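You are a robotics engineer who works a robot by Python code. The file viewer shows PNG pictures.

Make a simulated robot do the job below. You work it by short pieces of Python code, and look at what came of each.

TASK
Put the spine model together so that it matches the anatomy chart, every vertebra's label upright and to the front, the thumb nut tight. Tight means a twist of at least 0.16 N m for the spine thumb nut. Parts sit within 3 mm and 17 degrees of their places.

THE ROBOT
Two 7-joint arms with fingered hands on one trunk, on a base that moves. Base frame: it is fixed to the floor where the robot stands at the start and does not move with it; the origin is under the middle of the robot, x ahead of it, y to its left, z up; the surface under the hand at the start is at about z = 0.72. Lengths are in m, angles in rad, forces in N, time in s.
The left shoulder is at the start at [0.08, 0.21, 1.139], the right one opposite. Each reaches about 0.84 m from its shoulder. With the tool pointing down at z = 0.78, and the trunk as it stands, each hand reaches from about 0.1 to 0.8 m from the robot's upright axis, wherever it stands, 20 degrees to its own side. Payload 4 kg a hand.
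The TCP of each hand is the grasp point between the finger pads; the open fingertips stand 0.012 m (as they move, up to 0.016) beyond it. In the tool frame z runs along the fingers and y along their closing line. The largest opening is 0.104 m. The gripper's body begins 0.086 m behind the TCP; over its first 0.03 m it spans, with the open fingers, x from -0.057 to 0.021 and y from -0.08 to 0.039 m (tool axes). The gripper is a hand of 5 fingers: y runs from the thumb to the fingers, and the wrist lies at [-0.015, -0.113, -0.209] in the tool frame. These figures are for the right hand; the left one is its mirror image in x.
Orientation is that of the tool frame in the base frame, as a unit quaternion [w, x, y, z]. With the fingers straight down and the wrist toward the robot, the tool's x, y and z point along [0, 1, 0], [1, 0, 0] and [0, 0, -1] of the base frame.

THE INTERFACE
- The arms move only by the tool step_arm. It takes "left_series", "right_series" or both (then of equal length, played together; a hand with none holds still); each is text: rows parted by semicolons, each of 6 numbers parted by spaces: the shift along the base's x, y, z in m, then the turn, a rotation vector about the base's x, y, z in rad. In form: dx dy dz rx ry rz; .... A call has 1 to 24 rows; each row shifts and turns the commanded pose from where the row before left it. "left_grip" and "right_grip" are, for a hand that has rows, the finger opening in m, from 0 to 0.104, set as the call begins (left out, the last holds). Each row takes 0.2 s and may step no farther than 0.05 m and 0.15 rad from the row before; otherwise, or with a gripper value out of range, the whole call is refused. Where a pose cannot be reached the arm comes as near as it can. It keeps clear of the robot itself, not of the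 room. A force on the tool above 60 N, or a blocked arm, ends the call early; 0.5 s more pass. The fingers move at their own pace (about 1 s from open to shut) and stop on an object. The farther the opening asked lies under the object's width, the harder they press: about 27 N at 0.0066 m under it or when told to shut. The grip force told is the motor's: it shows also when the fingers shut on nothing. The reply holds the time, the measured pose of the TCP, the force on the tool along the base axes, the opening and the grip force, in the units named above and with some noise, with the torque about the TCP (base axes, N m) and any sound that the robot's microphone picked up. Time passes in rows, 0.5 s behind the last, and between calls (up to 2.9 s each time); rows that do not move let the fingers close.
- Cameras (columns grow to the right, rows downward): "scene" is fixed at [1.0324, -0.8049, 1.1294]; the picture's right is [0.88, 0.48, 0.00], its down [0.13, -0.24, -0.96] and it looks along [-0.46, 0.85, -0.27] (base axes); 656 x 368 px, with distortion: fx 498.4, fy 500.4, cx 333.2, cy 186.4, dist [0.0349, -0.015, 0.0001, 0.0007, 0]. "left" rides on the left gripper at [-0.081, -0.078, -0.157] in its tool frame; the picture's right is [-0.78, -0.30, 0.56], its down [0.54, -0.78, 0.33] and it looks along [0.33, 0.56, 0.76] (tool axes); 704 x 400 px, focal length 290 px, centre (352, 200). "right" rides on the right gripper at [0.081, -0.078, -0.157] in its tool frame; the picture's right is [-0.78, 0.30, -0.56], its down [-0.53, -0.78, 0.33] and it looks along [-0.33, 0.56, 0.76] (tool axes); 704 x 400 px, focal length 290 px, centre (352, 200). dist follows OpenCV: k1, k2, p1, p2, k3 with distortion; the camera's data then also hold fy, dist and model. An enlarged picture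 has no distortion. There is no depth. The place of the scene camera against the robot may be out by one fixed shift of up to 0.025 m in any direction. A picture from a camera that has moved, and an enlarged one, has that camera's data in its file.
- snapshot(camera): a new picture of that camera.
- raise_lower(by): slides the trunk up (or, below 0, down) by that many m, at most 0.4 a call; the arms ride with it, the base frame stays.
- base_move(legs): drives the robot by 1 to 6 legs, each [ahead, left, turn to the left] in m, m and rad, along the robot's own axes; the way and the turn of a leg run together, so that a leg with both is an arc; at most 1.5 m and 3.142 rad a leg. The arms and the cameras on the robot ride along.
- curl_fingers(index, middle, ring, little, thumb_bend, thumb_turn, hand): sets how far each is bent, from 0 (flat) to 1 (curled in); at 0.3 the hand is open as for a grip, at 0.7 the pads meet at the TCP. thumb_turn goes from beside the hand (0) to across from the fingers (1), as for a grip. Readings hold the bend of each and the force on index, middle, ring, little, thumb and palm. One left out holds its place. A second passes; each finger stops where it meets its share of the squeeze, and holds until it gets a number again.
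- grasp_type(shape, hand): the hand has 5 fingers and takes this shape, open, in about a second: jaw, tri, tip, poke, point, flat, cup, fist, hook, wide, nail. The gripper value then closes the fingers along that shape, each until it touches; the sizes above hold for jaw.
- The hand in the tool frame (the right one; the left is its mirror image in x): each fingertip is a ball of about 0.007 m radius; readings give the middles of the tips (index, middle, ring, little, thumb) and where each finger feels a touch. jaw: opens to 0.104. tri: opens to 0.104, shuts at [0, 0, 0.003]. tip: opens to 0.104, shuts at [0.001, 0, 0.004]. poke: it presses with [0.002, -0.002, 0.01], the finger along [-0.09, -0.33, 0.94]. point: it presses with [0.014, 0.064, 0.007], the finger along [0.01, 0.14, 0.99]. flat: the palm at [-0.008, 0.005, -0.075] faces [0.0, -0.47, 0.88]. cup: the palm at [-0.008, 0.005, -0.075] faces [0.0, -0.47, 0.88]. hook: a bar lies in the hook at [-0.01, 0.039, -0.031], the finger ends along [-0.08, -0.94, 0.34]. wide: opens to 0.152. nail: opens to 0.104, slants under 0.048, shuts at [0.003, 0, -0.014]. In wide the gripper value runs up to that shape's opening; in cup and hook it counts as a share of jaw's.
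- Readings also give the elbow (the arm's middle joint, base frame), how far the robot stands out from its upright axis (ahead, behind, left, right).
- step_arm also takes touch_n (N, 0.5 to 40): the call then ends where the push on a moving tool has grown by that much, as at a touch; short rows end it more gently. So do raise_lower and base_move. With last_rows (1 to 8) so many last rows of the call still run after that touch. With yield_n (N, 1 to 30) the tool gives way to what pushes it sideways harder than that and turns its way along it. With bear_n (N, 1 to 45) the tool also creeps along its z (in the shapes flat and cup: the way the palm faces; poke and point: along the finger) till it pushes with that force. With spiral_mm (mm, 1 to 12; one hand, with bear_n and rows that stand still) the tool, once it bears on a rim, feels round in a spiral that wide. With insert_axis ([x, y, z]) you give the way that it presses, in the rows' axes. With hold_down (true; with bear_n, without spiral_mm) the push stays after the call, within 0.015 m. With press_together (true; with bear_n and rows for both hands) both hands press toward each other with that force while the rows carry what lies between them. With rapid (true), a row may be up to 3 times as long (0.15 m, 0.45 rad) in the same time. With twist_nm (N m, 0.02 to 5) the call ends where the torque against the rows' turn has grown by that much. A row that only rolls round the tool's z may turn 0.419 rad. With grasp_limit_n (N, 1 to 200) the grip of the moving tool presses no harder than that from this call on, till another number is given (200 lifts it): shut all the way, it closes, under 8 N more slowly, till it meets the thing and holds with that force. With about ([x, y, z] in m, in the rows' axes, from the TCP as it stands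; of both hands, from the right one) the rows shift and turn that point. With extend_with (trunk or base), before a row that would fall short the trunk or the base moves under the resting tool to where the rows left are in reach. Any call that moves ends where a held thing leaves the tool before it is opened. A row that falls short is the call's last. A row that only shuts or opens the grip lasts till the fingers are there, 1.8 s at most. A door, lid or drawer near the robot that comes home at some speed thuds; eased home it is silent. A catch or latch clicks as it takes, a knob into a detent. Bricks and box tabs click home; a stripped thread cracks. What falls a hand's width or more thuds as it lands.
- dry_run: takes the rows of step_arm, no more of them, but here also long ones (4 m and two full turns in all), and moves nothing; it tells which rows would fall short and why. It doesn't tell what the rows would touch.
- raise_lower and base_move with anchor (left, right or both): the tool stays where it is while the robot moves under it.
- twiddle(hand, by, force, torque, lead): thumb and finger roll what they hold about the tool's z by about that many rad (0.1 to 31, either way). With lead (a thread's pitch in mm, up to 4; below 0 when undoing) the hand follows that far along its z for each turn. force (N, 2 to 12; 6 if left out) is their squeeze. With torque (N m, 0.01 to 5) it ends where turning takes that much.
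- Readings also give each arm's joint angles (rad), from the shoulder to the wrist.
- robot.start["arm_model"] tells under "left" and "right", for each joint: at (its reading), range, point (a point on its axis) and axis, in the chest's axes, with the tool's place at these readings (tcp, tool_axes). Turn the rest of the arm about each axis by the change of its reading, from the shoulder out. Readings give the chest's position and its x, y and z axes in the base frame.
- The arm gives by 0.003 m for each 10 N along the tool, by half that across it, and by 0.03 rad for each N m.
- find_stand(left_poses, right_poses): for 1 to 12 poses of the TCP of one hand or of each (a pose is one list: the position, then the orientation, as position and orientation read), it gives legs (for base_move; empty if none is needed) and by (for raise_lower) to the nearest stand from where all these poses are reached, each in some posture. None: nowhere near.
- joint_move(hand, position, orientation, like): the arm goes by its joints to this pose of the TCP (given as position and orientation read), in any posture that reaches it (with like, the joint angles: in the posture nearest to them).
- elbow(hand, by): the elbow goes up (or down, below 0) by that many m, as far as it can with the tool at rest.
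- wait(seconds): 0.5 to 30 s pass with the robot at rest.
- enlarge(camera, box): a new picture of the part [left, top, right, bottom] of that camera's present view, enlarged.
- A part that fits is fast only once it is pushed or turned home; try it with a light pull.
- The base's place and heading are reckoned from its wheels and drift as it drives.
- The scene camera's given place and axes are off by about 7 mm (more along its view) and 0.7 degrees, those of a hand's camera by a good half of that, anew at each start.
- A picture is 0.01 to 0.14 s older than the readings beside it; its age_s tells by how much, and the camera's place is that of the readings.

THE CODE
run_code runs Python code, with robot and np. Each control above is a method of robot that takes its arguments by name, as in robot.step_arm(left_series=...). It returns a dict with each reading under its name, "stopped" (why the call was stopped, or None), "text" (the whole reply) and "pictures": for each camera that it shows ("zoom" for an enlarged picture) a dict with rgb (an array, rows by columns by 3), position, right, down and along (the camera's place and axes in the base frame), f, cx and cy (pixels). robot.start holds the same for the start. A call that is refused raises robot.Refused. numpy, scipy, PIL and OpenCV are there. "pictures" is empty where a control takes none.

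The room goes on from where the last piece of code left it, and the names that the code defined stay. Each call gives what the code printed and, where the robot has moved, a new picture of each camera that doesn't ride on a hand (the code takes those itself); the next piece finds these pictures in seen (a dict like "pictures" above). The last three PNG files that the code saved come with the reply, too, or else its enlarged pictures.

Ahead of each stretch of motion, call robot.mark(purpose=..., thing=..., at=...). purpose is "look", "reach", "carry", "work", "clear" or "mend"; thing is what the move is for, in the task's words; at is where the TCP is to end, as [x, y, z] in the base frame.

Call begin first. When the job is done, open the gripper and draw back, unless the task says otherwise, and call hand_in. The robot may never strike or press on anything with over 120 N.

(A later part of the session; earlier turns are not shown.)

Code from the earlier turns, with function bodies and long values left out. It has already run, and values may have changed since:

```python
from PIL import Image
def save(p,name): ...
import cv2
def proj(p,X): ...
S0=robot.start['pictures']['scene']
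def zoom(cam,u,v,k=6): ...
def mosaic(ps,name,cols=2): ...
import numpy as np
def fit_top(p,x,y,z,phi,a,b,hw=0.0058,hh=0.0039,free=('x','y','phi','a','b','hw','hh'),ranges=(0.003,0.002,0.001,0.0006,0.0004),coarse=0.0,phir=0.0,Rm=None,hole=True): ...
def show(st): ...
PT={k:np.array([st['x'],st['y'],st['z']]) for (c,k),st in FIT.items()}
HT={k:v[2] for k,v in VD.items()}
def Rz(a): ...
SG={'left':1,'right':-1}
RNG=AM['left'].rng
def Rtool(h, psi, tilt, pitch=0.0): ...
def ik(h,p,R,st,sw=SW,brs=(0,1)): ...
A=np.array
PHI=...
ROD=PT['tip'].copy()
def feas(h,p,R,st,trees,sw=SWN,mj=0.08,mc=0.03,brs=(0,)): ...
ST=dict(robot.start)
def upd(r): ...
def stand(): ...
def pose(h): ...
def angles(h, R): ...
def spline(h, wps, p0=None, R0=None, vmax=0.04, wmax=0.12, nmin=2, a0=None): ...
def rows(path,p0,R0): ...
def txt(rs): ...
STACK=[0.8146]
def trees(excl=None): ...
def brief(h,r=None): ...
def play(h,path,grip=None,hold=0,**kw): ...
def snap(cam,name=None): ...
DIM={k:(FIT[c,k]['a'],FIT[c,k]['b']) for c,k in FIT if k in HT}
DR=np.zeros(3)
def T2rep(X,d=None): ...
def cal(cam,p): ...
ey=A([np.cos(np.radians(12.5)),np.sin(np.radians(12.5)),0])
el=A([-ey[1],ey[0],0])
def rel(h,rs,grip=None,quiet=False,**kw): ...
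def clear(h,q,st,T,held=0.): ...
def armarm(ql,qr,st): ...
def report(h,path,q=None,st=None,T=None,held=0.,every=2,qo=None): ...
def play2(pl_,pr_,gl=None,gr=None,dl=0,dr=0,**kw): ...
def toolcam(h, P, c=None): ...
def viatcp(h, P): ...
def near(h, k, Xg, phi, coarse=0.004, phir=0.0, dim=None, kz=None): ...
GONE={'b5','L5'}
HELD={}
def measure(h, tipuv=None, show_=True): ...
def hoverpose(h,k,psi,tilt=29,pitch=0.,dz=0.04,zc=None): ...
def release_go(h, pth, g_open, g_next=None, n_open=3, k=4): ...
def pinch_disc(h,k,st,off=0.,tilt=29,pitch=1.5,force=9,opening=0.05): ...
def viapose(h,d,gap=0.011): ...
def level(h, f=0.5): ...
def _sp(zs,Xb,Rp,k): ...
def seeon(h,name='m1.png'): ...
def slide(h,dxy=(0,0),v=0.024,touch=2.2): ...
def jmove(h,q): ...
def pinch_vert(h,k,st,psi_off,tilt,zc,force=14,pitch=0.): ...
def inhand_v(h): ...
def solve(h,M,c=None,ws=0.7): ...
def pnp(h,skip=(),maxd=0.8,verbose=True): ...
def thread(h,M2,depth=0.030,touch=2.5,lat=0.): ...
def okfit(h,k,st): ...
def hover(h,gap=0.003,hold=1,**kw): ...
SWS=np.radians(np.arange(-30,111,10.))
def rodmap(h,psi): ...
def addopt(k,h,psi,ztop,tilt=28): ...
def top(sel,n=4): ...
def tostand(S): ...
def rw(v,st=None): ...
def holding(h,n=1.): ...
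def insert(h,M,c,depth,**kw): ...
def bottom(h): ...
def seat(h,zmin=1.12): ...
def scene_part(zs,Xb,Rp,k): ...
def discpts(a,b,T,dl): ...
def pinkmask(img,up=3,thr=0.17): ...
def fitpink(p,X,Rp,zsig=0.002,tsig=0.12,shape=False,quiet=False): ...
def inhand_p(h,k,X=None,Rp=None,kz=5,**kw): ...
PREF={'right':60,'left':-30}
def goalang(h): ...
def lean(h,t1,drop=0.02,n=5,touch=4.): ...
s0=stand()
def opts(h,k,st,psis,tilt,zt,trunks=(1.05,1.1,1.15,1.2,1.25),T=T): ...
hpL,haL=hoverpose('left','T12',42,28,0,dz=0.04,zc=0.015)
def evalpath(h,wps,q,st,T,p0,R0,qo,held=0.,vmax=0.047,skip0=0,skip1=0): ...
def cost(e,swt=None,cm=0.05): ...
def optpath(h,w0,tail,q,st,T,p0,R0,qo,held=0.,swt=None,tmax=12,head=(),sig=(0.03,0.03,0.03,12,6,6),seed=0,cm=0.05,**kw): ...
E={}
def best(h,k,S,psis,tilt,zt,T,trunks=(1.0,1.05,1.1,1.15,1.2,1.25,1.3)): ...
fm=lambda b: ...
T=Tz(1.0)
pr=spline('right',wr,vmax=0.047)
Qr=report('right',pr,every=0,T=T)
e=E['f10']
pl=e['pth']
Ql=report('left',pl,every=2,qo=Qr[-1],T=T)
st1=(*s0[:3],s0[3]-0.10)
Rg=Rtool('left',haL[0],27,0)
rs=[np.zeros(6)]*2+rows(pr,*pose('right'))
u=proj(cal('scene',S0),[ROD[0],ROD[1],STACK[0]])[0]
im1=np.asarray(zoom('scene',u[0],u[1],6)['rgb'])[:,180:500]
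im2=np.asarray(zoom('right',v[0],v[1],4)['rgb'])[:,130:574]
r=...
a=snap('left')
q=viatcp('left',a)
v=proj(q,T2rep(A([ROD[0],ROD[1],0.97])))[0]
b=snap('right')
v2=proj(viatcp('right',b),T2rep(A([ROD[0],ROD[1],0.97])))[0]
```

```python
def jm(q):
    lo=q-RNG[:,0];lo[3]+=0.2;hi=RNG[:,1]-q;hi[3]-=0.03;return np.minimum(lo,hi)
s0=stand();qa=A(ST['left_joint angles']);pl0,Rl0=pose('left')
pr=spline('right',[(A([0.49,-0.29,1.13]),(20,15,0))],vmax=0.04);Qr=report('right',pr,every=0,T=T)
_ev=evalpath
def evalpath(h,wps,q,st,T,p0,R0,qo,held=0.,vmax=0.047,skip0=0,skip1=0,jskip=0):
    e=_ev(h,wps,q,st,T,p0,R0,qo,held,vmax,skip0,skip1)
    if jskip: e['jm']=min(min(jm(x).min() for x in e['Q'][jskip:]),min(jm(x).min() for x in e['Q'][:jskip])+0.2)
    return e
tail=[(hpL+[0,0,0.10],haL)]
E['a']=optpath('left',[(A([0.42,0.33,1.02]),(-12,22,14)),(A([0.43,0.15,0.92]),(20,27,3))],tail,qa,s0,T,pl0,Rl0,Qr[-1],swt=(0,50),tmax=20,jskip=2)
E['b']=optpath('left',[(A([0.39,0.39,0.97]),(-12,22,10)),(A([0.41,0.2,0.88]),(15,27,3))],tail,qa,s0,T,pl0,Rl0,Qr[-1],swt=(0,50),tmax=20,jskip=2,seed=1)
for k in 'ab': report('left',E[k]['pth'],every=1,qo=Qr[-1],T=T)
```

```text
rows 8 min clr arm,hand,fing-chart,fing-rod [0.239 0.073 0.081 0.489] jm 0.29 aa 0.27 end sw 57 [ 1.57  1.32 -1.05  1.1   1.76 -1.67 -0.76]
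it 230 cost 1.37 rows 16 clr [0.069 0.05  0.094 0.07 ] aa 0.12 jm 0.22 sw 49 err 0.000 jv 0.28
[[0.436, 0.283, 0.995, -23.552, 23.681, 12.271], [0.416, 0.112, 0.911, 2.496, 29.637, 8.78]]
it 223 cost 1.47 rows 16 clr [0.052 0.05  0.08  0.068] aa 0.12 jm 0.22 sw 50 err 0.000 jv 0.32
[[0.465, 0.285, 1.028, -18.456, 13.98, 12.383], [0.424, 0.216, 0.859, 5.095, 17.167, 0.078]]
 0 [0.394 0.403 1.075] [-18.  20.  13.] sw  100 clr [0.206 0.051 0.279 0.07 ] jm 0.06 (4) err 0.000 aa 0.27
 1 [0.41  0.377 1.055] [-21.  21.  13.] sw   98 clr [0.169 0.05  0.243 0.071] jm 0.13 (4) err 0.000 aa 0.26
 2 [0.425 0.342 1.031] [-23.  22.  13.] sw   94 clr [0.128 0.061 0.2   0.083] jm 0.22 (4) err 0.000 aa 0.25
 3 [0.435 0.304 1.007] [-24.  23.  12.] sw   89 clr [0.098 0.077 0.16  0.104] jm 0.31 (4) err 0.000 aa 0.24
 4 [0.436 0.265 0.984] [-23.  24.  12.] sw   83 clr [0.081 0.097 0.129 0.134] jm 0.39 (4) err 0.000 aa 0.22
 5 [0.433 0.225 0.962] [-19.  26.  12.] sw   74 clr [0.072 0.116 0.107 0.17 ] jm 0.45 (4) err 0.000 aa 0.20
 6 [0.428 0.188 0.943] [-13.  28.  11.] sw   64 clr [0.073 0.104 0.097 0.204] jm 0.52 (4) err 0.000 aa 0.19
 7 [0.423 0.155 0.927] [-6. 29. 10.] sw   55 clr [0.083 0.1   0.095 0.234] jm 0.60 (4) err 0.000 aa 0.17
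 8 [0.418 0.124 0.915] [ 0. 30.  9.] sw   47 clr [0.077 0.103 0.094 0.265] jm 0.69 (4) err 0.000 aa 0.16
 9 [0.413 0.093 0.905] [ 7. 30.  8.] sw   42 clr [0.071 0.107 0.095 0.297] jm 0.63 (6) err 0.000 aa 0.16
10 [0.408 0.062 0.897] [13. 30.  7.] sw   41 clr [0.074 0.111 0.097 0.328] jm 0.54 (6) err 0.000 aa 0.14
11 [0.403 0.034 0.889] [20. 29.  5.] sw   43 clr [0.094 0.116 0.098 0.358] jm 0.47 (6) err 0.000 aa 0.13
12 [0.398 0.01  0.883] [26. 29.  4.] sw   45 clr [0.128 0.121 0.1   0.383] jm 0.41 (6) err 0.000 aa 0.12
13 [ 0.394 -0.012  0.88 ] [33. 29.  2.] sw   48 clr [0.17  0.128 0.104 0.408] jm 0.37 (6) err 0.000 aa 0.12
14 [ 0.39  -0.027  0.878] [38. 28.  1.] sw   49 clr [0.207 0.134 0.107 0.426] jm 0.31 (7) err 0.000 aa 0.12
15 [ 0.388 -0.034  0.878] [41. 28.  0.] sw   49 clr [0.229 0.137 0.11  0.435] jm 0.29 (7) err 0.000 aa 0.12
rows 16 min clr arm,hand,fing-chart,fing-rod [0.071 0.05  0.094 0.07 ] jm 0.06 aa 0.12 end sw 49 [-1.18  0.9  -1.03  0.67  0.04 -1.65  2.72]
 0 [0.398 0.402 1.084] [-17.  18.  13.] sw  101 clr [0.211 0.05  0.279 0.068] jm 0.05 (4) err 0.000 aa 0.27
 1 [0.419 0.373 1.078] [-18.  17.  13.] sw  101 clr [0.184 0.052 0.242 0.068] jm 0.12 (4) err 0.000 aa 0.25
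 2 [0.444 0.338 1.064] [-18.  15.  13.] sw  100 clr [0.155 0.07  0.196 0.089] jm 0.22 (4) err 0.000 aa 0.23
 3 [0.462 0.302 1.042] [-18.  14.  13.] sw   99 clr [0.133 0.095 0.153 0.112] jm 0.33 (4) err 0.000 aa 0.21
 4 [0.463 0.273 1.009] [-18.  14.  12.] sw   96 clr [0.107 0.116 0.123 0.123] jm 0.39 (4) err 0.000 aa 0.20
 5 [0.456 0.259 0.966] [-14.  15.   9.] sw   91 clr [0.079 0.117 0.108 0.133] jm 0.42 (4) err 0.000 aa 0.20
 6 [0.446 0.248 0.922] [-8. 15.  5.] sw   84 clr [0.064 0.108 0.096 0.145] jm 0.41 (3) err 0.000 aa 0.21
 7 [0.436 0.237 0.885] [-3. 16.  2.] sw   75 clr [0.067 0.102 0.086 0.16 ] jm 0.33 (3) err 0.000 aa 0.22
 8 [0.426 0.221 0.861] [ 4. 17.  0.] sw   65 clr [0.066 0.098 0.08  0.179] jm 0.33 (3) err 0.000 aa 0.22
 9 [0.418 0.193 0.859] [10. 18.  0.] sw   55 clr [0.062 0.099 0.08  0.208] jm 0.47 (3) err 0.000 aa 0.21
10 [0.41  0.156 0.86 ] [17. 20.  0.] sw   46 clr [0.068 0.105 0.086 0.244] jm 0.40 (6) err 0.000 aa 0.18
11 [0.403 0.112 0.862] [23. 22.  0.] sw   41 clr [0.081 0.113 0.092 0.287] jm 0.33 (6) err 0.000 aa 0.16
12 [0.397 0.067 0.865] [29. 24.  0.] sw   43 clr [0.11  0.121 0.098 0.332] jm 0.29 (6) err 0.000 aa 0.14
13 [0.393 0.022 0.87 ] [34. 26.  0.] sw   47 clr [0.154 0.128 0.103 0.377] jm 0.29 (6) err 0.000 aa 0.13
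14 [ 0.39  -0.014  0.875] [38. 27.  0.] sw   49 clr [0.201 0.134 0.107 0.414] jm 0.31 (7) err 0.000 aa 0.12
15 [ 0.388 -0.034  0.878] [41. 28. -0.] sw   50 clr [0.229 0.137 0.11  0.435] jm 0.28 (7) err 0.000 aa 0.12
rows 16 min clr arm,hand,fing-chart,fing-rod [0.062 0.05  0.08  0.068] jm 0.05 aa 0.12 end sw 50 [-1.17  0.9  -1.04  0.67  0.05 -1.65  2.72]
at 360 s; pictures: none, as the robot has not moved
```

```python
robot.mark(purpose='reach',thing='T12 vertebra',at=[float(x) for x in hpL])
r=play2(E['a']['pth'],pr);print([l for l in r['text'].split('\n') if 'reach' in l or 'short' in l])
p,R=pose('left');e=hpL+[0,0,0.10]-p;print(e,angles('left',R)-haL)
if not r['stopped'] and np.linalg.norm(e)<0.02:
    r=upd(robot.raise_lower(by=float(hpL[2]-p[2])));brief('left');h='left'
    st=near(h,'T12',T2rep(A([*PT['T12'][:2],0.7196+HT['T12']])),np.radians(PHI['T12'])-DR[2],coarse=0.008,phir=np.radians(10));print(show(st),okfit(h,'T12',st));save(st['p'],'m1.png')
```

```text
left t 364.5 p [ 0.3885 -0.0354  0.879 ] ang [40.7 28.  -0.3] F [0.4, 0.9, 0.1] w 0.0612 gf 0.1 sw 49 q [-1.15, 0.888, -1.044, 0.717, 0.028, -1.674, 2.716] zc 1.3057 stop None
right t 364.5 p [ 0.4893 -0.2903  1.1296] ang [19.9 15.1 -0.1] F [-0.1, 0.3, -0.3] w 0.0448 gf 0.1 sw 52 q [1.557, 1.279, -0.97, 1.134, 1.691, -1.709, -0.726] zc 1.3057 stop None
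[]
[-0.0005  0.0014 -0.0013] [ 0.1104  0.0188 -0.2505]
left t 366.3 p [ 0.3885 -0.034   0.7791] ang [40.8 28.1 -0.4] F [-0.4, -0.7, 0.2] w 0.0612 gf 0.1 sw 49 q [-1.145, 0.89, -1.054, 0.721, 0.037, -1.676, 2.717] zc 1.2047 stop None
x 0.3902 y -0.0361 z 0.7421 phi 131.5 2a 38.7 2b 30.3 hole 11.3 x 7.4 med 0.25 True
at 366 s; pictures: scene, m1.png
```

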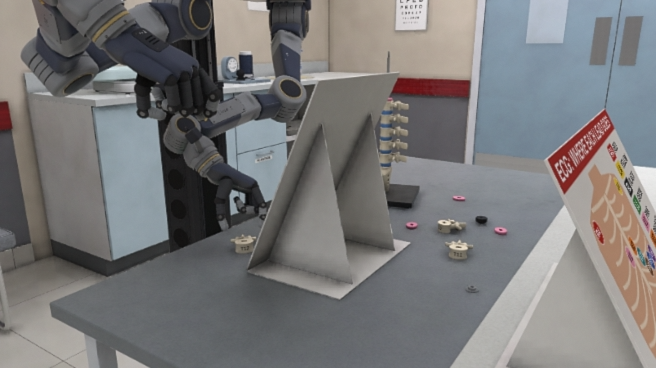

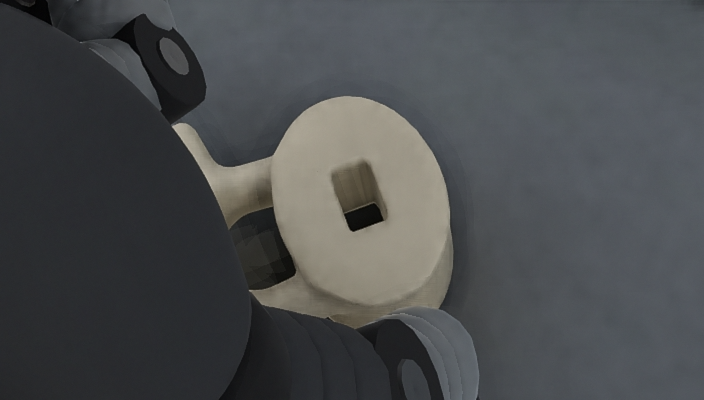

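```python
ims=[]
for k in ('T12','T11','T10'):
    u=proj(cal('scene',S0),PT[k])[0];z=np.asarray(zoom('scene',u[0],u[1],6)['rgb']);ims.append(cv2.resize(z[106:286,208:448],None,fx=2,fy=2,interpolation=cv2.INTER_CUBIC))
mosaic(ims,'m1.png',3)
```

```text
at 366 s; pictures: m1.png
```

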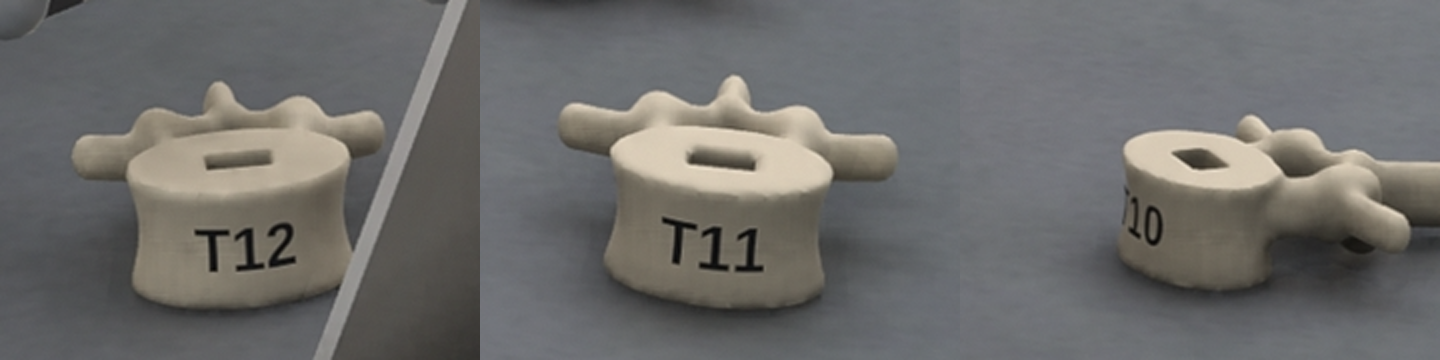

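```python
s2=pinch_vert('left','T12',st,0,27,0.0145);save(s2['p'],'m1.png')
vp,va=viapose('left',0.032*ey);print(vp,va)
p0,R0=pose('left');s0=stand();T=trees()
for by in (0.10,):
    st1=(*s0[:3],s0[3]+by);p1=p0+[0,0,by]
    E['c']=optpath('left',[(A([0.415,0.10,0.92]),(5,27,0)),(A([0.46,0.26,1.03]),(-28,27,0)),(A([0.525,0.36,1.15]),(-55,27,0))],[(vp+[0.003,-0.04,0.012],(va[0]+8,va[1],va[2])),(vp,va)],A(ST['left_joint angles']),st1,T,p1,R0,ST['right_joint angles'],held=0.04,swt=(55,95),tmax=20,sig=(0.03,0.03,0.03,12,2,2),skip1=4,vmax=0.045)
    Q=report('left',E['c']['pth'],st=st1,held=0.04,every=2)
```

```text
err [-0.4973  0.0793  2.5185] F [-1.1, 0.0, 0.1] [0.0, 0.0, 0.1, 0.1, 0.0, 0.0]
left t 369.1 p [ 0.3896 -0.0343  0.7376] ang [41.2 26.6 -0.1] F [-0.6, 0.9, -0.1] w 0.0335 gf 10.1 sw 50 q [-1.232, 0.892, -1.019, 0.524, 0.056, -1.545, 2.745] zc 1.2047 stop None
[12.3, 0.0, 0.0, 0.1, 12.4, 0.0] [[-0.0011, 0.0171, 0.0041], None, None, None, [0.0, -0.0209, 0.003]]
x 0.3892 y -0.0375 z 0.7421 phi 129.1 2a 38.7 2b 30.3 hole 11.3 x 7.5 med 0.25
in tool [-0.004  -0.0024 -0.0031]
[0.5453 0.4695 1.1538] [-76.7233  26.6093  -0.1302]
it 188 cost 1.72 rows 19 clr [0.083 0.066 0.083 0.056] aa 0.14 jm 0.26 sw 69 err 0.000 jv 0.32
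[[0.419, 0.098, 0.907, 8.531, 26.323, 0.395], [0.48, 0.247, 1.062, -29.798, 23.542, 0.414], [0.507, 0.348, 1.114, -48.04, 22.195, -0.708]]
 0 [ 0.391 -0.022  0.842] [38. 27. -0.] sw   48 clr [0.22  0.118 0.083 0.416] jm 0.30 (7) err 0.000 aa 0.15
 2 [0.401 0.028 0.864] [26. 27.  0.] sw   42 clr [0.132 0.115 0.086 0.363] jm 0.39 (6) err 0.000 aa 0.14
 4 [0.414 0.083 0.897] [12. 26.  0.] sw   35 clr [0.092 0.112 0.09  0.308] jm 0.48 (6) err 0.000 aa 0.14
 6 [0.432 0.135 0.941] [-1. 26.  0.] sw   37 clr [0.098 0.109 0.096 0.252] jm 0.62 (6) err 0.000 aa 0.14
 8 [0.455 0.185 1.001] [-15.  25.   0.] sw   51 clr [0.089 0.111 0.103 0.202] jm 0.42 (4) err 0.000 aa 0.15
10 [0.478 0.24  1.057] [-28.  24.   0.] sw   64 clr [0.089 0.115 0.117 0.171] jm 0.37 (4) err 0.000 aa 0.20
12 [0.497 0.314 1.097] [-42.  22.  -0.] sw   70 clr [0.113 0.075 0.155 0.116] jm 0.46 (4) err 0.000 aa 0.27
14 [0.523 0.377 1.136] [-55.  23.  -1.] sw   68 clr [0.154 0.069 0.197 0.056] jm 0.69 (6) err 0.000 aa 0.27
16 [0.548 0.427 1.166] [-68.  27.  -0.] sw   67 clr [0.192 0.09  0.238 0.034] jm 0.40 (6) err 0.000 aa 0.27
18 [0.545 0.47  1.154] [-77.  27.  -0.] sw   69 clr [0.203 0.088 0.27  0.008] jm 0.26 (6) err 0.000 aa 0.27
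rows 19 min clr arm,hand,fing-chart,fing-rod [0.083 0.066 0.083 0.008] jm 0.26 aa 0.14 end sw 69 [ 0.97  1.4  -1.24  1.36  2.11 -1.74 -0.65]
at 369 s; pictures: scene, m1.png
```

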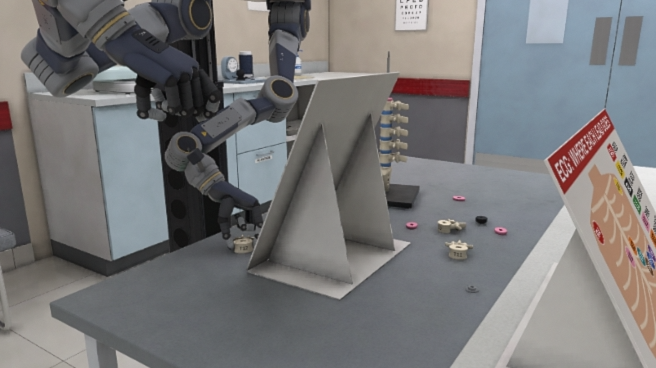

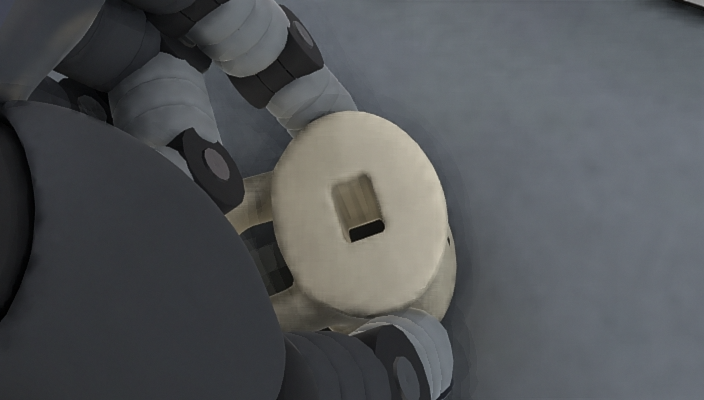

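```python
robot.mark(purpose='carry',thing='T12 vertebra',at=[float(x) for x in T2rep(A([ROD[0],ROD[1],STACK[0]+0.018]))])
r=upd(robot.raise_lower(by=0.10));print(r['stopped'],ST[h+'_finger forces'])
def short(r): 
    L=[l for l in r['text'].split('\n') if 'out of reach' in l];print(*L) if L else None;return bool(L) or bool(r['stopped'])
if holding(h):
    wps=[(A([0.419,0.098,0.91]),(8.5,26.6,0)),(A([0.48,0.247,1.065]),(-30,26,0)),(A([0.515,0.348,1.135]),(-50,26,0)),(vp+[0.003,-0.04,0.01],(va[0]+8,va[1],va[2])),(vp,va)]
    pth=spline('left',wps,vmax=0.045);Q=report(h,pth,held=0.04,every=0)
    r=play(h,pth,hold=1);print(ST[h+'_finger forces'])
    if not short(r): s=inhand_v(h);M=measure(h)
```

```text
None [6.1, 0.0, 0.1, 0.0, 6.3, 0.0]
rows 19 min clr arm,hand,fing-chart,fing-rod [0.083 0.081 0.083 0.008] jm 0.29 aa 0.14 end sw 71 [ 0.98  1.42 -1.27  1.36  2.14 -1.72 -0.67]
left t 375.3 p [0.5468 0.4689 1.153 ] ang [-76.8  27.   -0. ] F [-0.1, -0.5, 0.2] w 0.0331 gf 6.1 sw 73 q [0.99, 1.438, -1.297, 1.347, 2.166, -1.716, -0.682] zc 1.3056 stop None
[6.0, 0.1, 0.0, 0.0, 6.0, 0.0]
moved in hand: -0.04 -0.02 mm, -2.4 deg; size 1.001 0.988
scene: bottom over tip 10.8 mm, right of tip 30.56 mm, slope 2.50 deg, tip moved 0.3 px | by hand: 10.2, 32.57
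tip predicted at [171. 126.] in the crop
at 375 s; pictures: scene, m1.png
```

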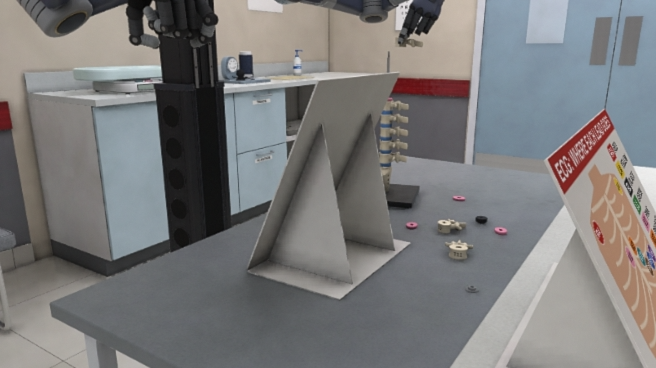

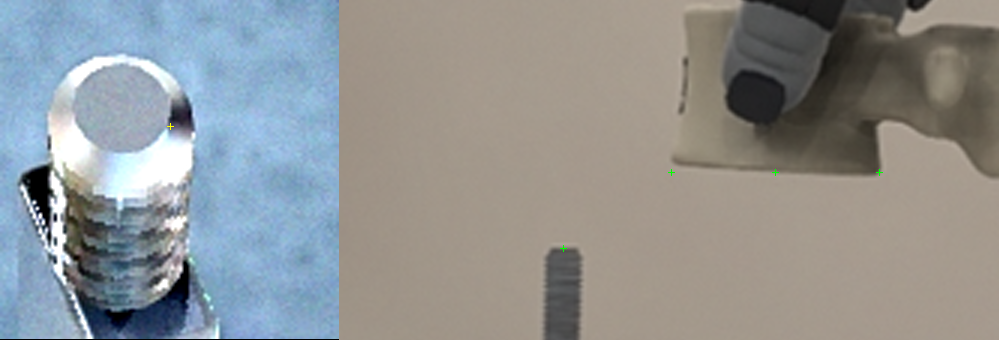

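```python
M['sl']=3.1;r=insert(h,M,(122,109),0.030)
```

```text
tip [0.513  0.4639 1.1242] vs expected [ 1.8 -1.2 -0.6] scene disagrees by -0.26 mm
turn deg [ 1.  -2.9  2.5]
left t 376.4 p [0.5129 0.4617 1.1464] ang [-74.   23.9   0.7] F [-0.6, -0.1, -1.1] w 0.0331 gf 6.4 sw 74 q [1.115, 1.426, -1.312, 1.566, 2.143, -1.618, -0.602] zc 1.3035 stop None
err mm [-2.9 -0.6  1.1] [5.8, 0.0, 0.1, 0.0, 6.0, 0.0]
scene: bottom over tip 4.1 mm, right of tip -0.94 mm, slope 0.00 deg, tip moved -0.2 px | by hand: 3.5, -1.87
tip predicted at [169. 129.] in the crop
correct mm [0.7  0.27]
left t 379.0 p [0.5143 0.4623 1.1115] ang [-74.   23.9   0.7] F [0.7, 0.0, -0.6] w 0.0327 gf 6.4 sw 73 q [1.124, 1.358, -1.374, 1.566, 2.079, -1.58, -0.653] zc 1.3046 stop None
hole - tip mm [  0.7    0.33 -30.82] [5.6, 0.1, 0.1, 0.1, 5.7, 0.1]
at 379 s; pictures: scene, m1.png
```

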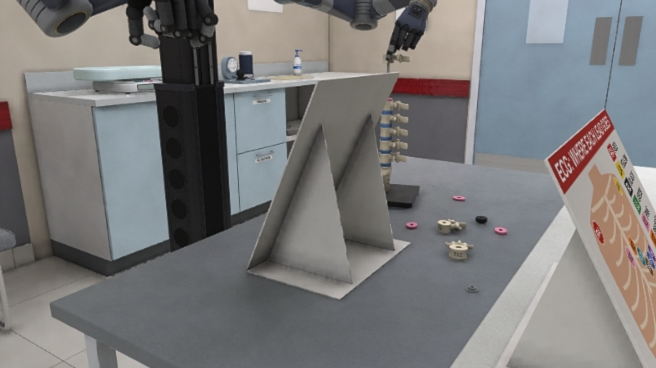

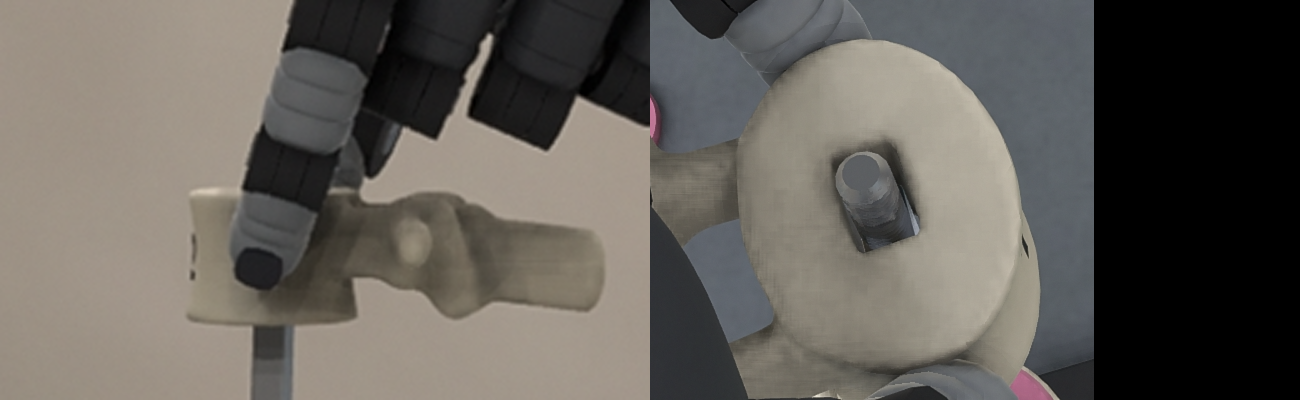

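```python
r=seat(h)
```

```text
trunk None [1.2, 0.4, 0.8] [5.9, 0.1, 0.1, 0.0, 5.9, 0.0]
F [1.2, 0.4, 0.8] gap 0.011910283388147369
left t 381.8 p [0.5144 0.4621 1.0193] ang [-74.   23.9   0.6] F [0.5, -0.1, 0.2] w 0.033 gf 8.3 sw 73 q [1.126, 1.337, -1.379, 1.564, 2.058, -1.578, -0.661] zc 1.2203 stop stopped in row 3 (left hand): the force on the tool changed by as much as was asked; the commanded pose now lies on the row's line, as far along as the tool got
bottom 1.0015, stack 0.9977 [8.0, 0.0, 0.0, 0.0, 8.2, 0.0]
at 382 s; pictures: scene, m1.png
```

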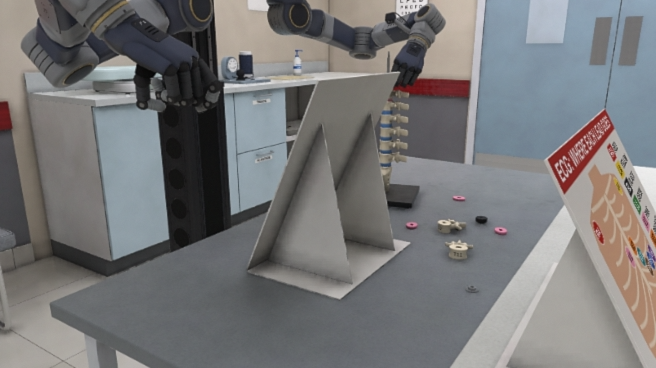

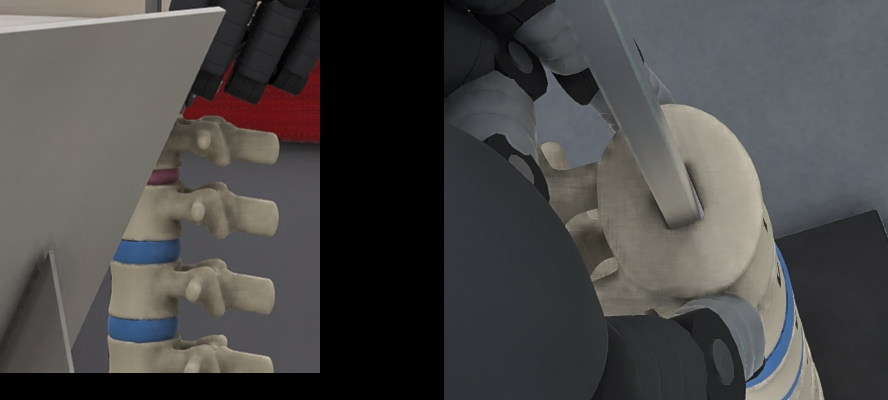

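```python
STACK[0]=1.0235;T=trees();h='left';s0=stand();p0,R0=pose(h);a0=angles(h,R0);qa=A(ST['left_joint angles']);qr=A(ST['right_joint angles'])
MIDN=A([0.001,-0.0005,-0.014])
def hovern(h,k,psi,dz=0.03,tilt=3,pitch=-0.5):
    a=(psi-np.degrees(DR[2]),tilt,pitch);R=Rtool(h,*a);return T2rep(A([*PT[k][:2],0.7196+0.0075+dz]))-R@(MIDN*[-SG['right']*SG[h]*-1,1,1]),a
print(SG)
for ps in (-91.5,-1.5):
    hp,ha=hovern(h,'p4',ps)
    for z in (1.0,1.05,1.08,1.1,1.15):
        r_=ik(h,hp-[0,0,0.03],Rtool(h,*ha),(*s0[:3],z),SWS,(0,));print(ps,z,'d',None if r_ is None else round(r_['d'],3),feas(h,hp-[0,0,0.03],Rtool(h,*ha),(*s0[:3],z),T,mj=0.15))
hp,ha=hovern(h,'p4',-91.5);dn=0.16
wps=[(p0+[0,0,0.028]+0.004*ey,a0),(p0+[0,0,0.045]+0.04*ey+0.005*el,a0+[-2,-2,0]),(p0+[0,0,0.02]+0.115*ey+0.03*el,a0+[-9,-10,0]),(hp+[0,0,dn],ha)]
pth=spline(h,wps,vmax=0.042);Q=report(h,pth,every=1)
st1=(*s0[:3],s0[3]-dn);Q2=report(h,[(hp-[0,0,0.015],Rtool(h,*ha)),(hp-[0,0,0.03],Rtool(h,*ha))],q=Q[-1],st=st1,every=1)
print('right parked',clear('right',qr,st1,T))
up=0.30;st2=(*s0[:3],st1[3]+up);p1=hp+[0,0,up-0.03]
vp_=T2rep(ROD)+[0,0,0.004]+0.03*el
E['d']=optpath(h,[(A([0.66,0.55,1.10]),(-60,3,0)),(A([0.58,0.53,1.14]),(-20,3,0))],[(vp_,(11,3,0))],Q2[-1],st2,T,p1,Rtool(h,*ha),qr,held=0.02,tmax=12,sig=(0.02,0.02,0.02,12,1,1),skip1=3,vmax=0.045)
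Q3=report(h,E['d']['pth'],q=Q2[-1],st=st2,every=2)
```

```text
{'left': 1, 'right': -1}
-91.5 1.0 d 0.572 [30, 40, 50, 60, 70, 80, 90, 100, 110, 120]
-91.5 1.05 d 0.581 [30, 40, 50, 60, 70, 80, 90, 100, 110, 120]
-91.5 1.08 d 0.589 [40, 50, 60, 70, 80, 90, 100, 110, 120]
-91.5 1.1 d 0.595 []
-91.5 1.15 d None []
-1.5 1.0 d 0.412 [70, 80, 90, 100, 110, 120]
-1.5 1.05 d 0.425 [80, 90, 100, 110, 120]
-1.5 1.08 d 0.435 [80, 90, 100, 110, 120]
-1.5 1.1 d 0.442 [90, 100, 110, 120]
-1.5 1.15 d 0.465 [90, 100, 110, 120]
 0 [0.516 0.462 1.036] [-74.  24.   1.] sw   73 clr [0.126 0.011 0.25  0.005] jm 0.42 (6) err 0.000 aa 0.27
 1 [0.532 0.468 1.059] [-75.  23.   1.] sw   73 clr [0.144 0.028 0.253 0.015] jm 0.38 (6) err 0.000 aa 0.27
 2 [0.566 0.483 1.063] [-77.  21.   1.] sw   74 clr [0.16  0.061 0.26  0.045] jm 0.33 (6) err 0.000 aa 0.27
 3 [0.596 0.503 1.053] [-80.  17.   1.] sw   75 clr [0.169 0.085 0.274 0.044] jm 0.31 (6) err 0.000 aa 0.27
 4 [0.626 0.518 1.036] [-84.  13.   1.] sw   76 clr [0.171 0.086 0.286 0.055] jm 0.31 (6) err 0.000 aa 0.27
 5 [0.653 0.527 1.011] [-87.  10.   0.] sw   77 clr [0.165 0.088 0.295 0.077] jm 0.33 (6) err 0.000 aa 0.27
 6 [0.674 0.533 0.981] [-89.   7.   0.] sw   78 clr [0.156 0.095 0.305 0.098] jm 0.36 (6) err 0.000 aa 0.27
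 7 [0.692 0.537 0.947] [-91.   5.  -0.] sw   79 clr [0.142 0.107 0.314 0.115] jm 0.38 (6) err 0.000 aa 0.27
 8 [0.703 0.538 0.919] [-92.   4.  -0.] sw   79 clr [0.124 0.116 0.321 0.125] jm 0.40 (6) err 0.000 aa 0.27
 9 [0.708 0.538 0.903] [-93.   3.  -1.] sw   79 clr [0.112 0.12  0.325 0.13 ] jm 0.41 (6) err 0.000 aa 0.27
rows 10 min clr arm,hand,fing-chart,fing-rod [0.112 0.011 0.25  0.005] jm 0.31 aa 0.27 end sw 79 [ 0.57  1.34 -1.43  0.43  1.98 -1.59 -1.76]
 0 [0.708 0.538 0.728] [-93.   3.  -0.] sw   79 clr [0.068 0.125 0.355 0.145] jm 0.43 (6) err 0.000 aa 0.27
 1 [0.708 0.538 0.713] [-93.   3.  -0.] sw   79 clr [0.062 0.128 0.358 0.152] jm 0.44 (6) err 0.000 aa 0.27
rows 2 min clr arm,hand,fing-chart,fing-rod [0.062 0.125 0.355 0.145] jm 0.43 aa 0.27 end sw 79 [ 0.53  1.3  -1.43  0.35  1.97 -1.57 -1.82]
right parked [0.1593 0.1518 0.1484 0.6975]
it 76 cost 1.50 rows 17 clr [0.18  0.074 0.311 0.064] aa 0.27 jm 0.17 sw 88 err 0.000 jv 0.27
[[0.635, 0.545, 1.092, -60.812, 2.894, 0.069], [0.62, 0.543, 1.101, -11.517, 3.303, 0.062]]
 0 [0.699 0.539 1.023] [-90.   3.  -0.] sw   78 clr [0.18  0.129 0.312 0.123] jm 0.49 (6) err 0.000 aa 0.27
 2 [0.663 0.543 1.062] [-78.   3.  -0.] sw   77 clr [0.211 0.129 0.312 0.106] jm 0.63 (6) err 0.000 aa 0.27
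 4 [0.637 0.545 1.09 ] [-64.   3.   0.] sw   78 clr [0.221 0.129 0.318 0.107] jm 0.76 (1) err 0.000 aa 0.27
 6 [0.631 0.545 1.095] [-50.   3.   0.] sw   79 clr [0.215 0.128 0.324 0.111] jm 0.66 (1) err 0.000 aa 0.27
 8 [0.628 0.545 1.097] [-37.   3.   0.] sw   82 clr [0.207 0.118 0.331 0.107] jm 0.60 (1) err 0.000 aa 0.27
10 [0.625 0.544 1.098] [-23.   3.   0.] sw   86 clr [0.198 0.109 0.339 0.102] jm 0.57 (1) err 0.000 aa 0.27
12 [0.618 0.542 1.102] [-10.   3.   0.] sw   87 clr [0.19  0.097 0.345 0.09 ] jm 0.55 (1) err 0.000 aa 0.27
14 [0.555 0.516 1.117] [4. 3. 0.] sw   86 clr [0.196 0.051 0.333 0.031] jm 0.38 (4) err 0.000 aa 0.27
16 [0.505 0.494 1.129] [11.  3. -0.] sw   85 clr [0.215 0.051 0.331 0.025] jm 0.17 (4) err 0.000 aa 0.27
rows 17 min clr arm,hand,fing-chart,fing-rod [0.18  0.051 0.311 0.016] jm 0.17 aa 0.27 end sw 85 [ 1.37  1.45 -1.65  2.37  0.83 -1.34  1.29]
at 382 s; pictures: none, as the robot has not moved
```

```python
robot.mark(purpose='clear',thing='T12 vertebra',at=[float(x) for x in pth[3][0]])
wps1=[(p0+[0,0,0.028]+0.004*ey,a0),(p0+[0,0,0.043]+0.04*ey+0.005*el,a0+[-2,-2,0]),(p0+[0,0,0.04]+0.085*ey+0.02*el,a0+[-6,-6,0])]
r=release_go(h,spline(h,wps1,vmax=0.042),0.057)
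if not short(r):
    robot.mark(purpose='reach',thing='pink disc',at=[float(x) for x in hp])
    r=upd(robot.grasp_type(shape='nail',hand='left'))
    dn=stand()[3]-1.06
    pth=spline(h,[(A([0.665,0.528,1.0]),(-88,9,0)),(hp+[0,0,dn],ha)],vmax=0.042);Q=report(h,pth,every=0)
    r=play(h,pth,grip=0.038)
    if not short(r):
        r=upd(robot.raise_lower(by=float(hp[2]-pose(h)[0][2])));brief(h);print(ST['left_fingertips'])
        def nearp(h,k,X,phi):
            uv=proj(viatcp(h,snap(h)),X)[0];z=zoom(h,uv[0],uv[1],5);q=viatcp(h,z)
            s=fit_top(q,*X,phi,*DIM[k],hw=.0055,hh=.00347,coarse=0.007,phir=np.radians(10),free=('x','y','phi'),ranges=(0.0015,0.001))
            g=fitpink(q,A([s['x'],s['y'],X[2]]),Rz(s['phi']),zsig=0.0002,tsig=0.005);g['p']=z;return g
        st=nearp(h,'p4',T2rep(A([*PT['p4'][:2],0.7266])),np.radians(PHI['p4'])-DR[2]);Image.fromarray(st['im']).save('m1.png')
```

```text
left t 384.7 p [0.5934 0.5008 1.0597] ang [-80.2  17.9   0.3] F [-0.7, -0.3, -0.1] w 0.0572 gf 0.2 sw 72 q [0.93, 1.456, -1.272, 1.182, 2.061, -1.735, -0.918] zc 1.223 stop None
rows 7 min clr arm,hand,fing-chart,fing-rod [0.113 0.089 0.276 0.049] jm 0.29 aa 0.27 end sw 79 [ 0.57  1.34 -1.42  0.43  1.97 -1.6  -1.76]
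left t 387.6 p [0.7081 0.5389 0.905 ] ang [-92.7   3.1  -0.4] F [-0.4, 0.5, -0.4] w 0.0366 gf 0.1 sw 74 q [0.572, 1.332, -1.339, 0.433, 1.895, -1.623, -1.752] zc 1.2184 stop None
left t 390.0 p [0.7073 0.5398 0.7447] ang [-92.6   3.1  -0.4] F [0.4, -1.1, 1.2] w 0.0366 gf 0.0 sw 75 q [0.572, 1.335, -1.353, 0.431, 1.909, -1.62, -1.752] zc 1.0573 stop None
[[-0.0024, 0.0259, -0.0132], [0.0089, -0.0038, -0.0481], [0.0246, -0.0069, -0.0546], [0.0363, -0.0084, -0.062], [-0.0015, -0.0274, -0.0144]]
top [0.7074 0.5381 0.7265] phi 87.2 normal deg [ 0.1 -0.1] med sil 0.25 hole 0.27 []
at 390 s; pictures: scene, m1.png
```

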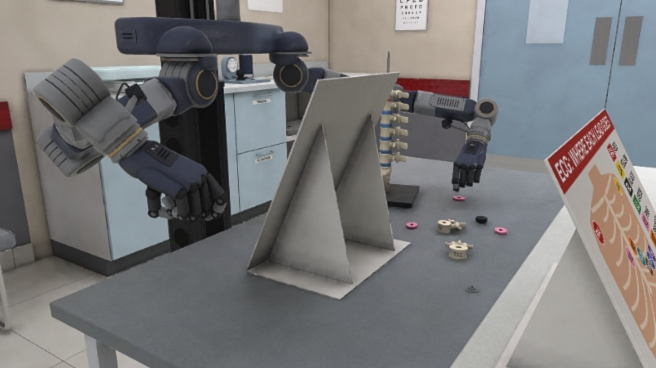

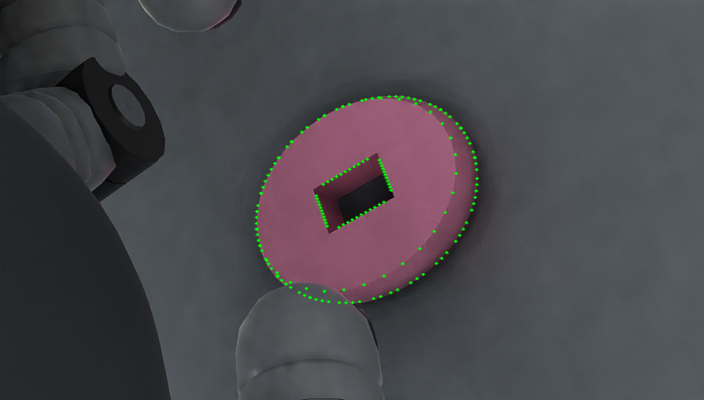

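```python
def pinch_nail(h,k,X,psi,tilt=3,pitch=-0.7,force=4.5):
    p0,R0=pose(h);a0=angles(h,R0);psi=psi+180*np.round((a0[0]-psi)/180);an=A([psi,tilt,pitch]);R=Rtool(h,*an)
    mid=A([-0.0018*SG[h],-0.0007,-0.0142]);tg=A([X[0],X[1],0.7196+0.0077])-R@mid;hi=tg+[0,0,0.009]
    r=rel(h,rows([(p0+(hi-p0)*[a,a,b],Rtool(h,*(a0+(an-a0)*a))) for a,b in ((.7,.3),(1,.75),(1,1))],p0,R0)+[[0,0,-.003]]*2+[[0,0,-.002]]*4,touch_n=2.5)
    p,R=pose(h);print('tips over table %.1f mm'%(((p+R@mid)[2]-0.7196)*1e3),'off',((tg-p)[:2]*1e3).round(1))
    if (p+R@mid)[2]-0.7196>0.0115: print('too high');return False
    r=rel(h,[[0,0,0]]*2,bear_n=3,quiet=True);print(ST[h+'_finger forces'],ST.get(h+'_touch'))
    r=rel(h,[[0,0,0]]*5,grip=0.0,grasp_limit_n=force,bear_n=3);print(ST[h+'_finger forces'],ST.get(h+'_touch'),ST[h+'_fingertips'][::4]);return True
ok=pinch_nail(h,'p4',st['X'],np.degrees(st['phi']))
g1=inhand_p(h,'p4',st['X'],st['R'],zsig=0.0007);Image.fromarray(g1['im']).save('m1.png')
if ok and 0.021<ST['left_width']<0.028:
    GONE.add('p4');robot.mark(purpose='carry',thing='pink disc',at=[float(x) for x in T2rep(A([ROD[0],ROD[1],1.06]))])
    r=rel(h,[[0,0,0.004],[0,0,0.008],[0,0,0.008]]);print(ST[h+'_finger forces'],ST.get(h+'_touch'))
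    g1=inhand_p(h,'p4',zsig=0.001);Image.fromarray(g1['im']).save('m1.png')
```

```text
left t 392.4 p [0.7094 0.5359 0.7146] ang [-92.8   3.1  -0.7] F [0.4, -0.5, -0.6] w 0.0379 gf 0.1 sw 74 q [0.527, 1.293, -1.335, 0.342, 1.888, -1.593, -1.822] zc 1.0571 stop stopped in row 8 (left hand): the force on the tool changed by as much as was asked; the commanded pose now lies on the row's line, as far along as the tool got
tips over table 9.3 mm off [-1.   1.2]
[1.4, 0.0, 0.1, 0.1, 1.6, 0.1] [[-0.0056, 0.0227, -0.0063], None, None, None, [0.0031, -0.0283, -0.0069]]
left t 394.6 p [0.7096 0.5365 0.7126] ang [-92.7   3.1  -0.8] F [-0.4, 0.6, 3.2] w 0.0223 gf 4.3 sw 74 q [0.525, 1.292, -1.335, 0.339, 1.887, -1.592, -1.826] zc 1.0572 stop None
[6.8, 0.0, 0.1, 0.1, 6.8, 0.0] [[-0.0031, 0.0133, -0.0121], None, None, None, [-0.0019, -0.0154, -0.012]] [[-0.003, 0.017, -0.0143], [-0.0016, -0.02, -0.0143]]
top [0.7078 0.5372 0.7258] phi 87.9 normal deg [0.1 0.1] med sil 0.32 hole 0.42 []
in tool [-0.0025 -0.0004 -0.0131]
left t 395.7 p [0.7096 0.5341 0.7323] ang [-92.8   3.   -0.8] F [-0.9, 0.3, -0.1] w 0.022 gf 5.2 sw 73 q [0.553, 1.312, -1.323, 0.403, 1.88, -1.611, -1.775] zc 1.0572 stop None
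[4.7, 0.0, 0.1, 0.1, 4.5, 0.0] [[-0.0031, 0.0129, -0.0143], None, None, None, [-0.003, -0.0128, -0.0126]]
top [0.7081 0.5343 0.7442] phi 89.9 normal deg [-0.5  0.2] med sil 0.35 hole 0.66 []
in tool [-0.0021 -0.     -0.0118]
at 396 s; pictures: scene, m1.png
```

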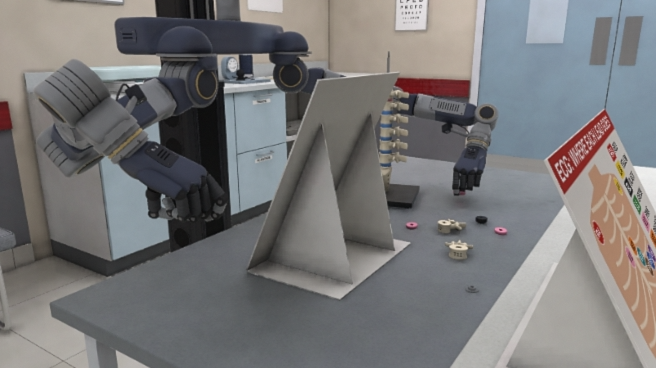

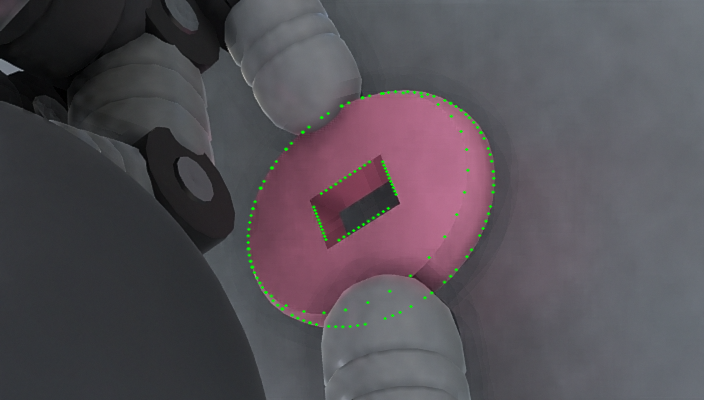

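```python
def inhand_n(h,k,zt=-0.0133,kz=5):
    H=HELD[h];cam=toolcam(h,snap(h))['position'];t=cam+(H['t']-cam)*(zt-cam[2])/(H['t'][2]-cam[2]);H['t']=t
    return inhand_p(h,k,zsig=0.0001,kz=kz)
g1=inhand_n(h,'p4');level(h,0.5)
PREF['left']=0;vp,va=viapose(h,0.028*el);print(vp,va)
r=upd(robot.raise_lower(by=0.33));print(r['stopped'],ST[h+'_finger forces'])
if holding(h):
    wps=[(A([0.655,0.55,1.115]),(-62,3,-0.5)),(A([0.59,0.535,1.135]),(-15,3,-0.5)),(vp,va)]
    pth=spline(h,wps,vmax=0.045);Q=report(h,pth,held=0.02,every=3)
    if min(jm(q).min() for q in Q)>0.12:
        r=play(h,pth,hold=1);print(ST[h+'_finger forces'],ST.get(h+'_touch'))
        if not short(r): g1=inhand_n(h,'p4');level(h,0.5);M=measure(h)
```

```text
top [0.7081 0.5344 0.7443] phi 89.8 normal deg [-0.3  0.1] med sil 0.40 hole 0.73 []
in tool [-0.0022 -0.0001 -0.0119]
[0.5058 0.4942 1.1308] [ 8.4801  3.1353 -0.7257]
None [4.9, 0.0, 0.1, 0.0, 4.6, 0.0]
 0 [0.704 0.537 1.067] [-90.   3.  -1.] sw   73 clr [0.195 0.157 0.309 0.135] jm 0.44 (6) err 0.000 aa 0.27
 3 [0.671 0.548 1.104] [-72.   3.  -1.] sw   71 clr [0.232 0.16  0.323 0.131] jm 0.62 (6) err 0.000 aa 0.27
 6 [0.641 0.549 1.122] [-52.   3.  -0.] sw   72 clr [0.235 0.147 0.332 0.126] jm 0.70 (1) err 0.000 aa 0.27
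 9 [0.618 0.544 1.132] [-32.   3.  -0.] sw   75 clr [0.225 0.121 0.338 0.108] jm 0.55 (1) err 0.000 aa 0.27
12 [0.585 0.533 1.135] [-13.   3.  -1.] sw   77 clr [0.214 0.09  0.34  0.069] jm 0.45 (1) err 0.000 aa 0.27
15 [0.518 0.501 1.132] [ 6.  3. -1.] sw   73 clr [0.211 0.059 0.328 0.009] jm 0.23 (4) err 0.000 aa 0.27
16 [0.506 0.494 1.131] [ 8.  3. -1.] sw   72 clr [0.213 0.053 0.327 0.001] jm 0.18 (4) err 0.000 aa 0.27
rows 17 min clr arm,hand,fing-chart,fing-rod [0.195 0.053 0.309 0.001] jm 0.18 aa 0.27 end sw 72 [ 1.45  1.18 -1.7   2.35  0.65 -1.39  1.08]
left t 403.9 p [0.5061 0.4938 1.134 ] ang [ 8.3  3.1 -0.4] F [0.1, -1.0, -0.1] w 0.022 gf 4.7 sw 71 q [1.471, 1.178, -1.681, 2.353, 0.677, -1.384, 1.051] zc 1.3884 stop None
[4.9, 0.0, 0.1, 0.0, 4.3, 0.0] [[-0.0031, 0.0121, -0.0134], None, None, None, [-0.0022, -0.0148, -0.0132]]
top [0.5058 0.4926 1.145 ] phi -170.2 normal deg [-0.6 -0.9] med sil 0.41 hole 0.65 []
in tool [-0.0017 -0.0004 -0.011 ]
scene: bottom over tip 16.2 mm, right of tip 3.84 mm, slope -2.25 deg, tip moved 0.5 px | by hand: 13.2, 4.80
tip predicted at [168. 126.] in the crop
at 404 s; pictures: scene, m1.png
```

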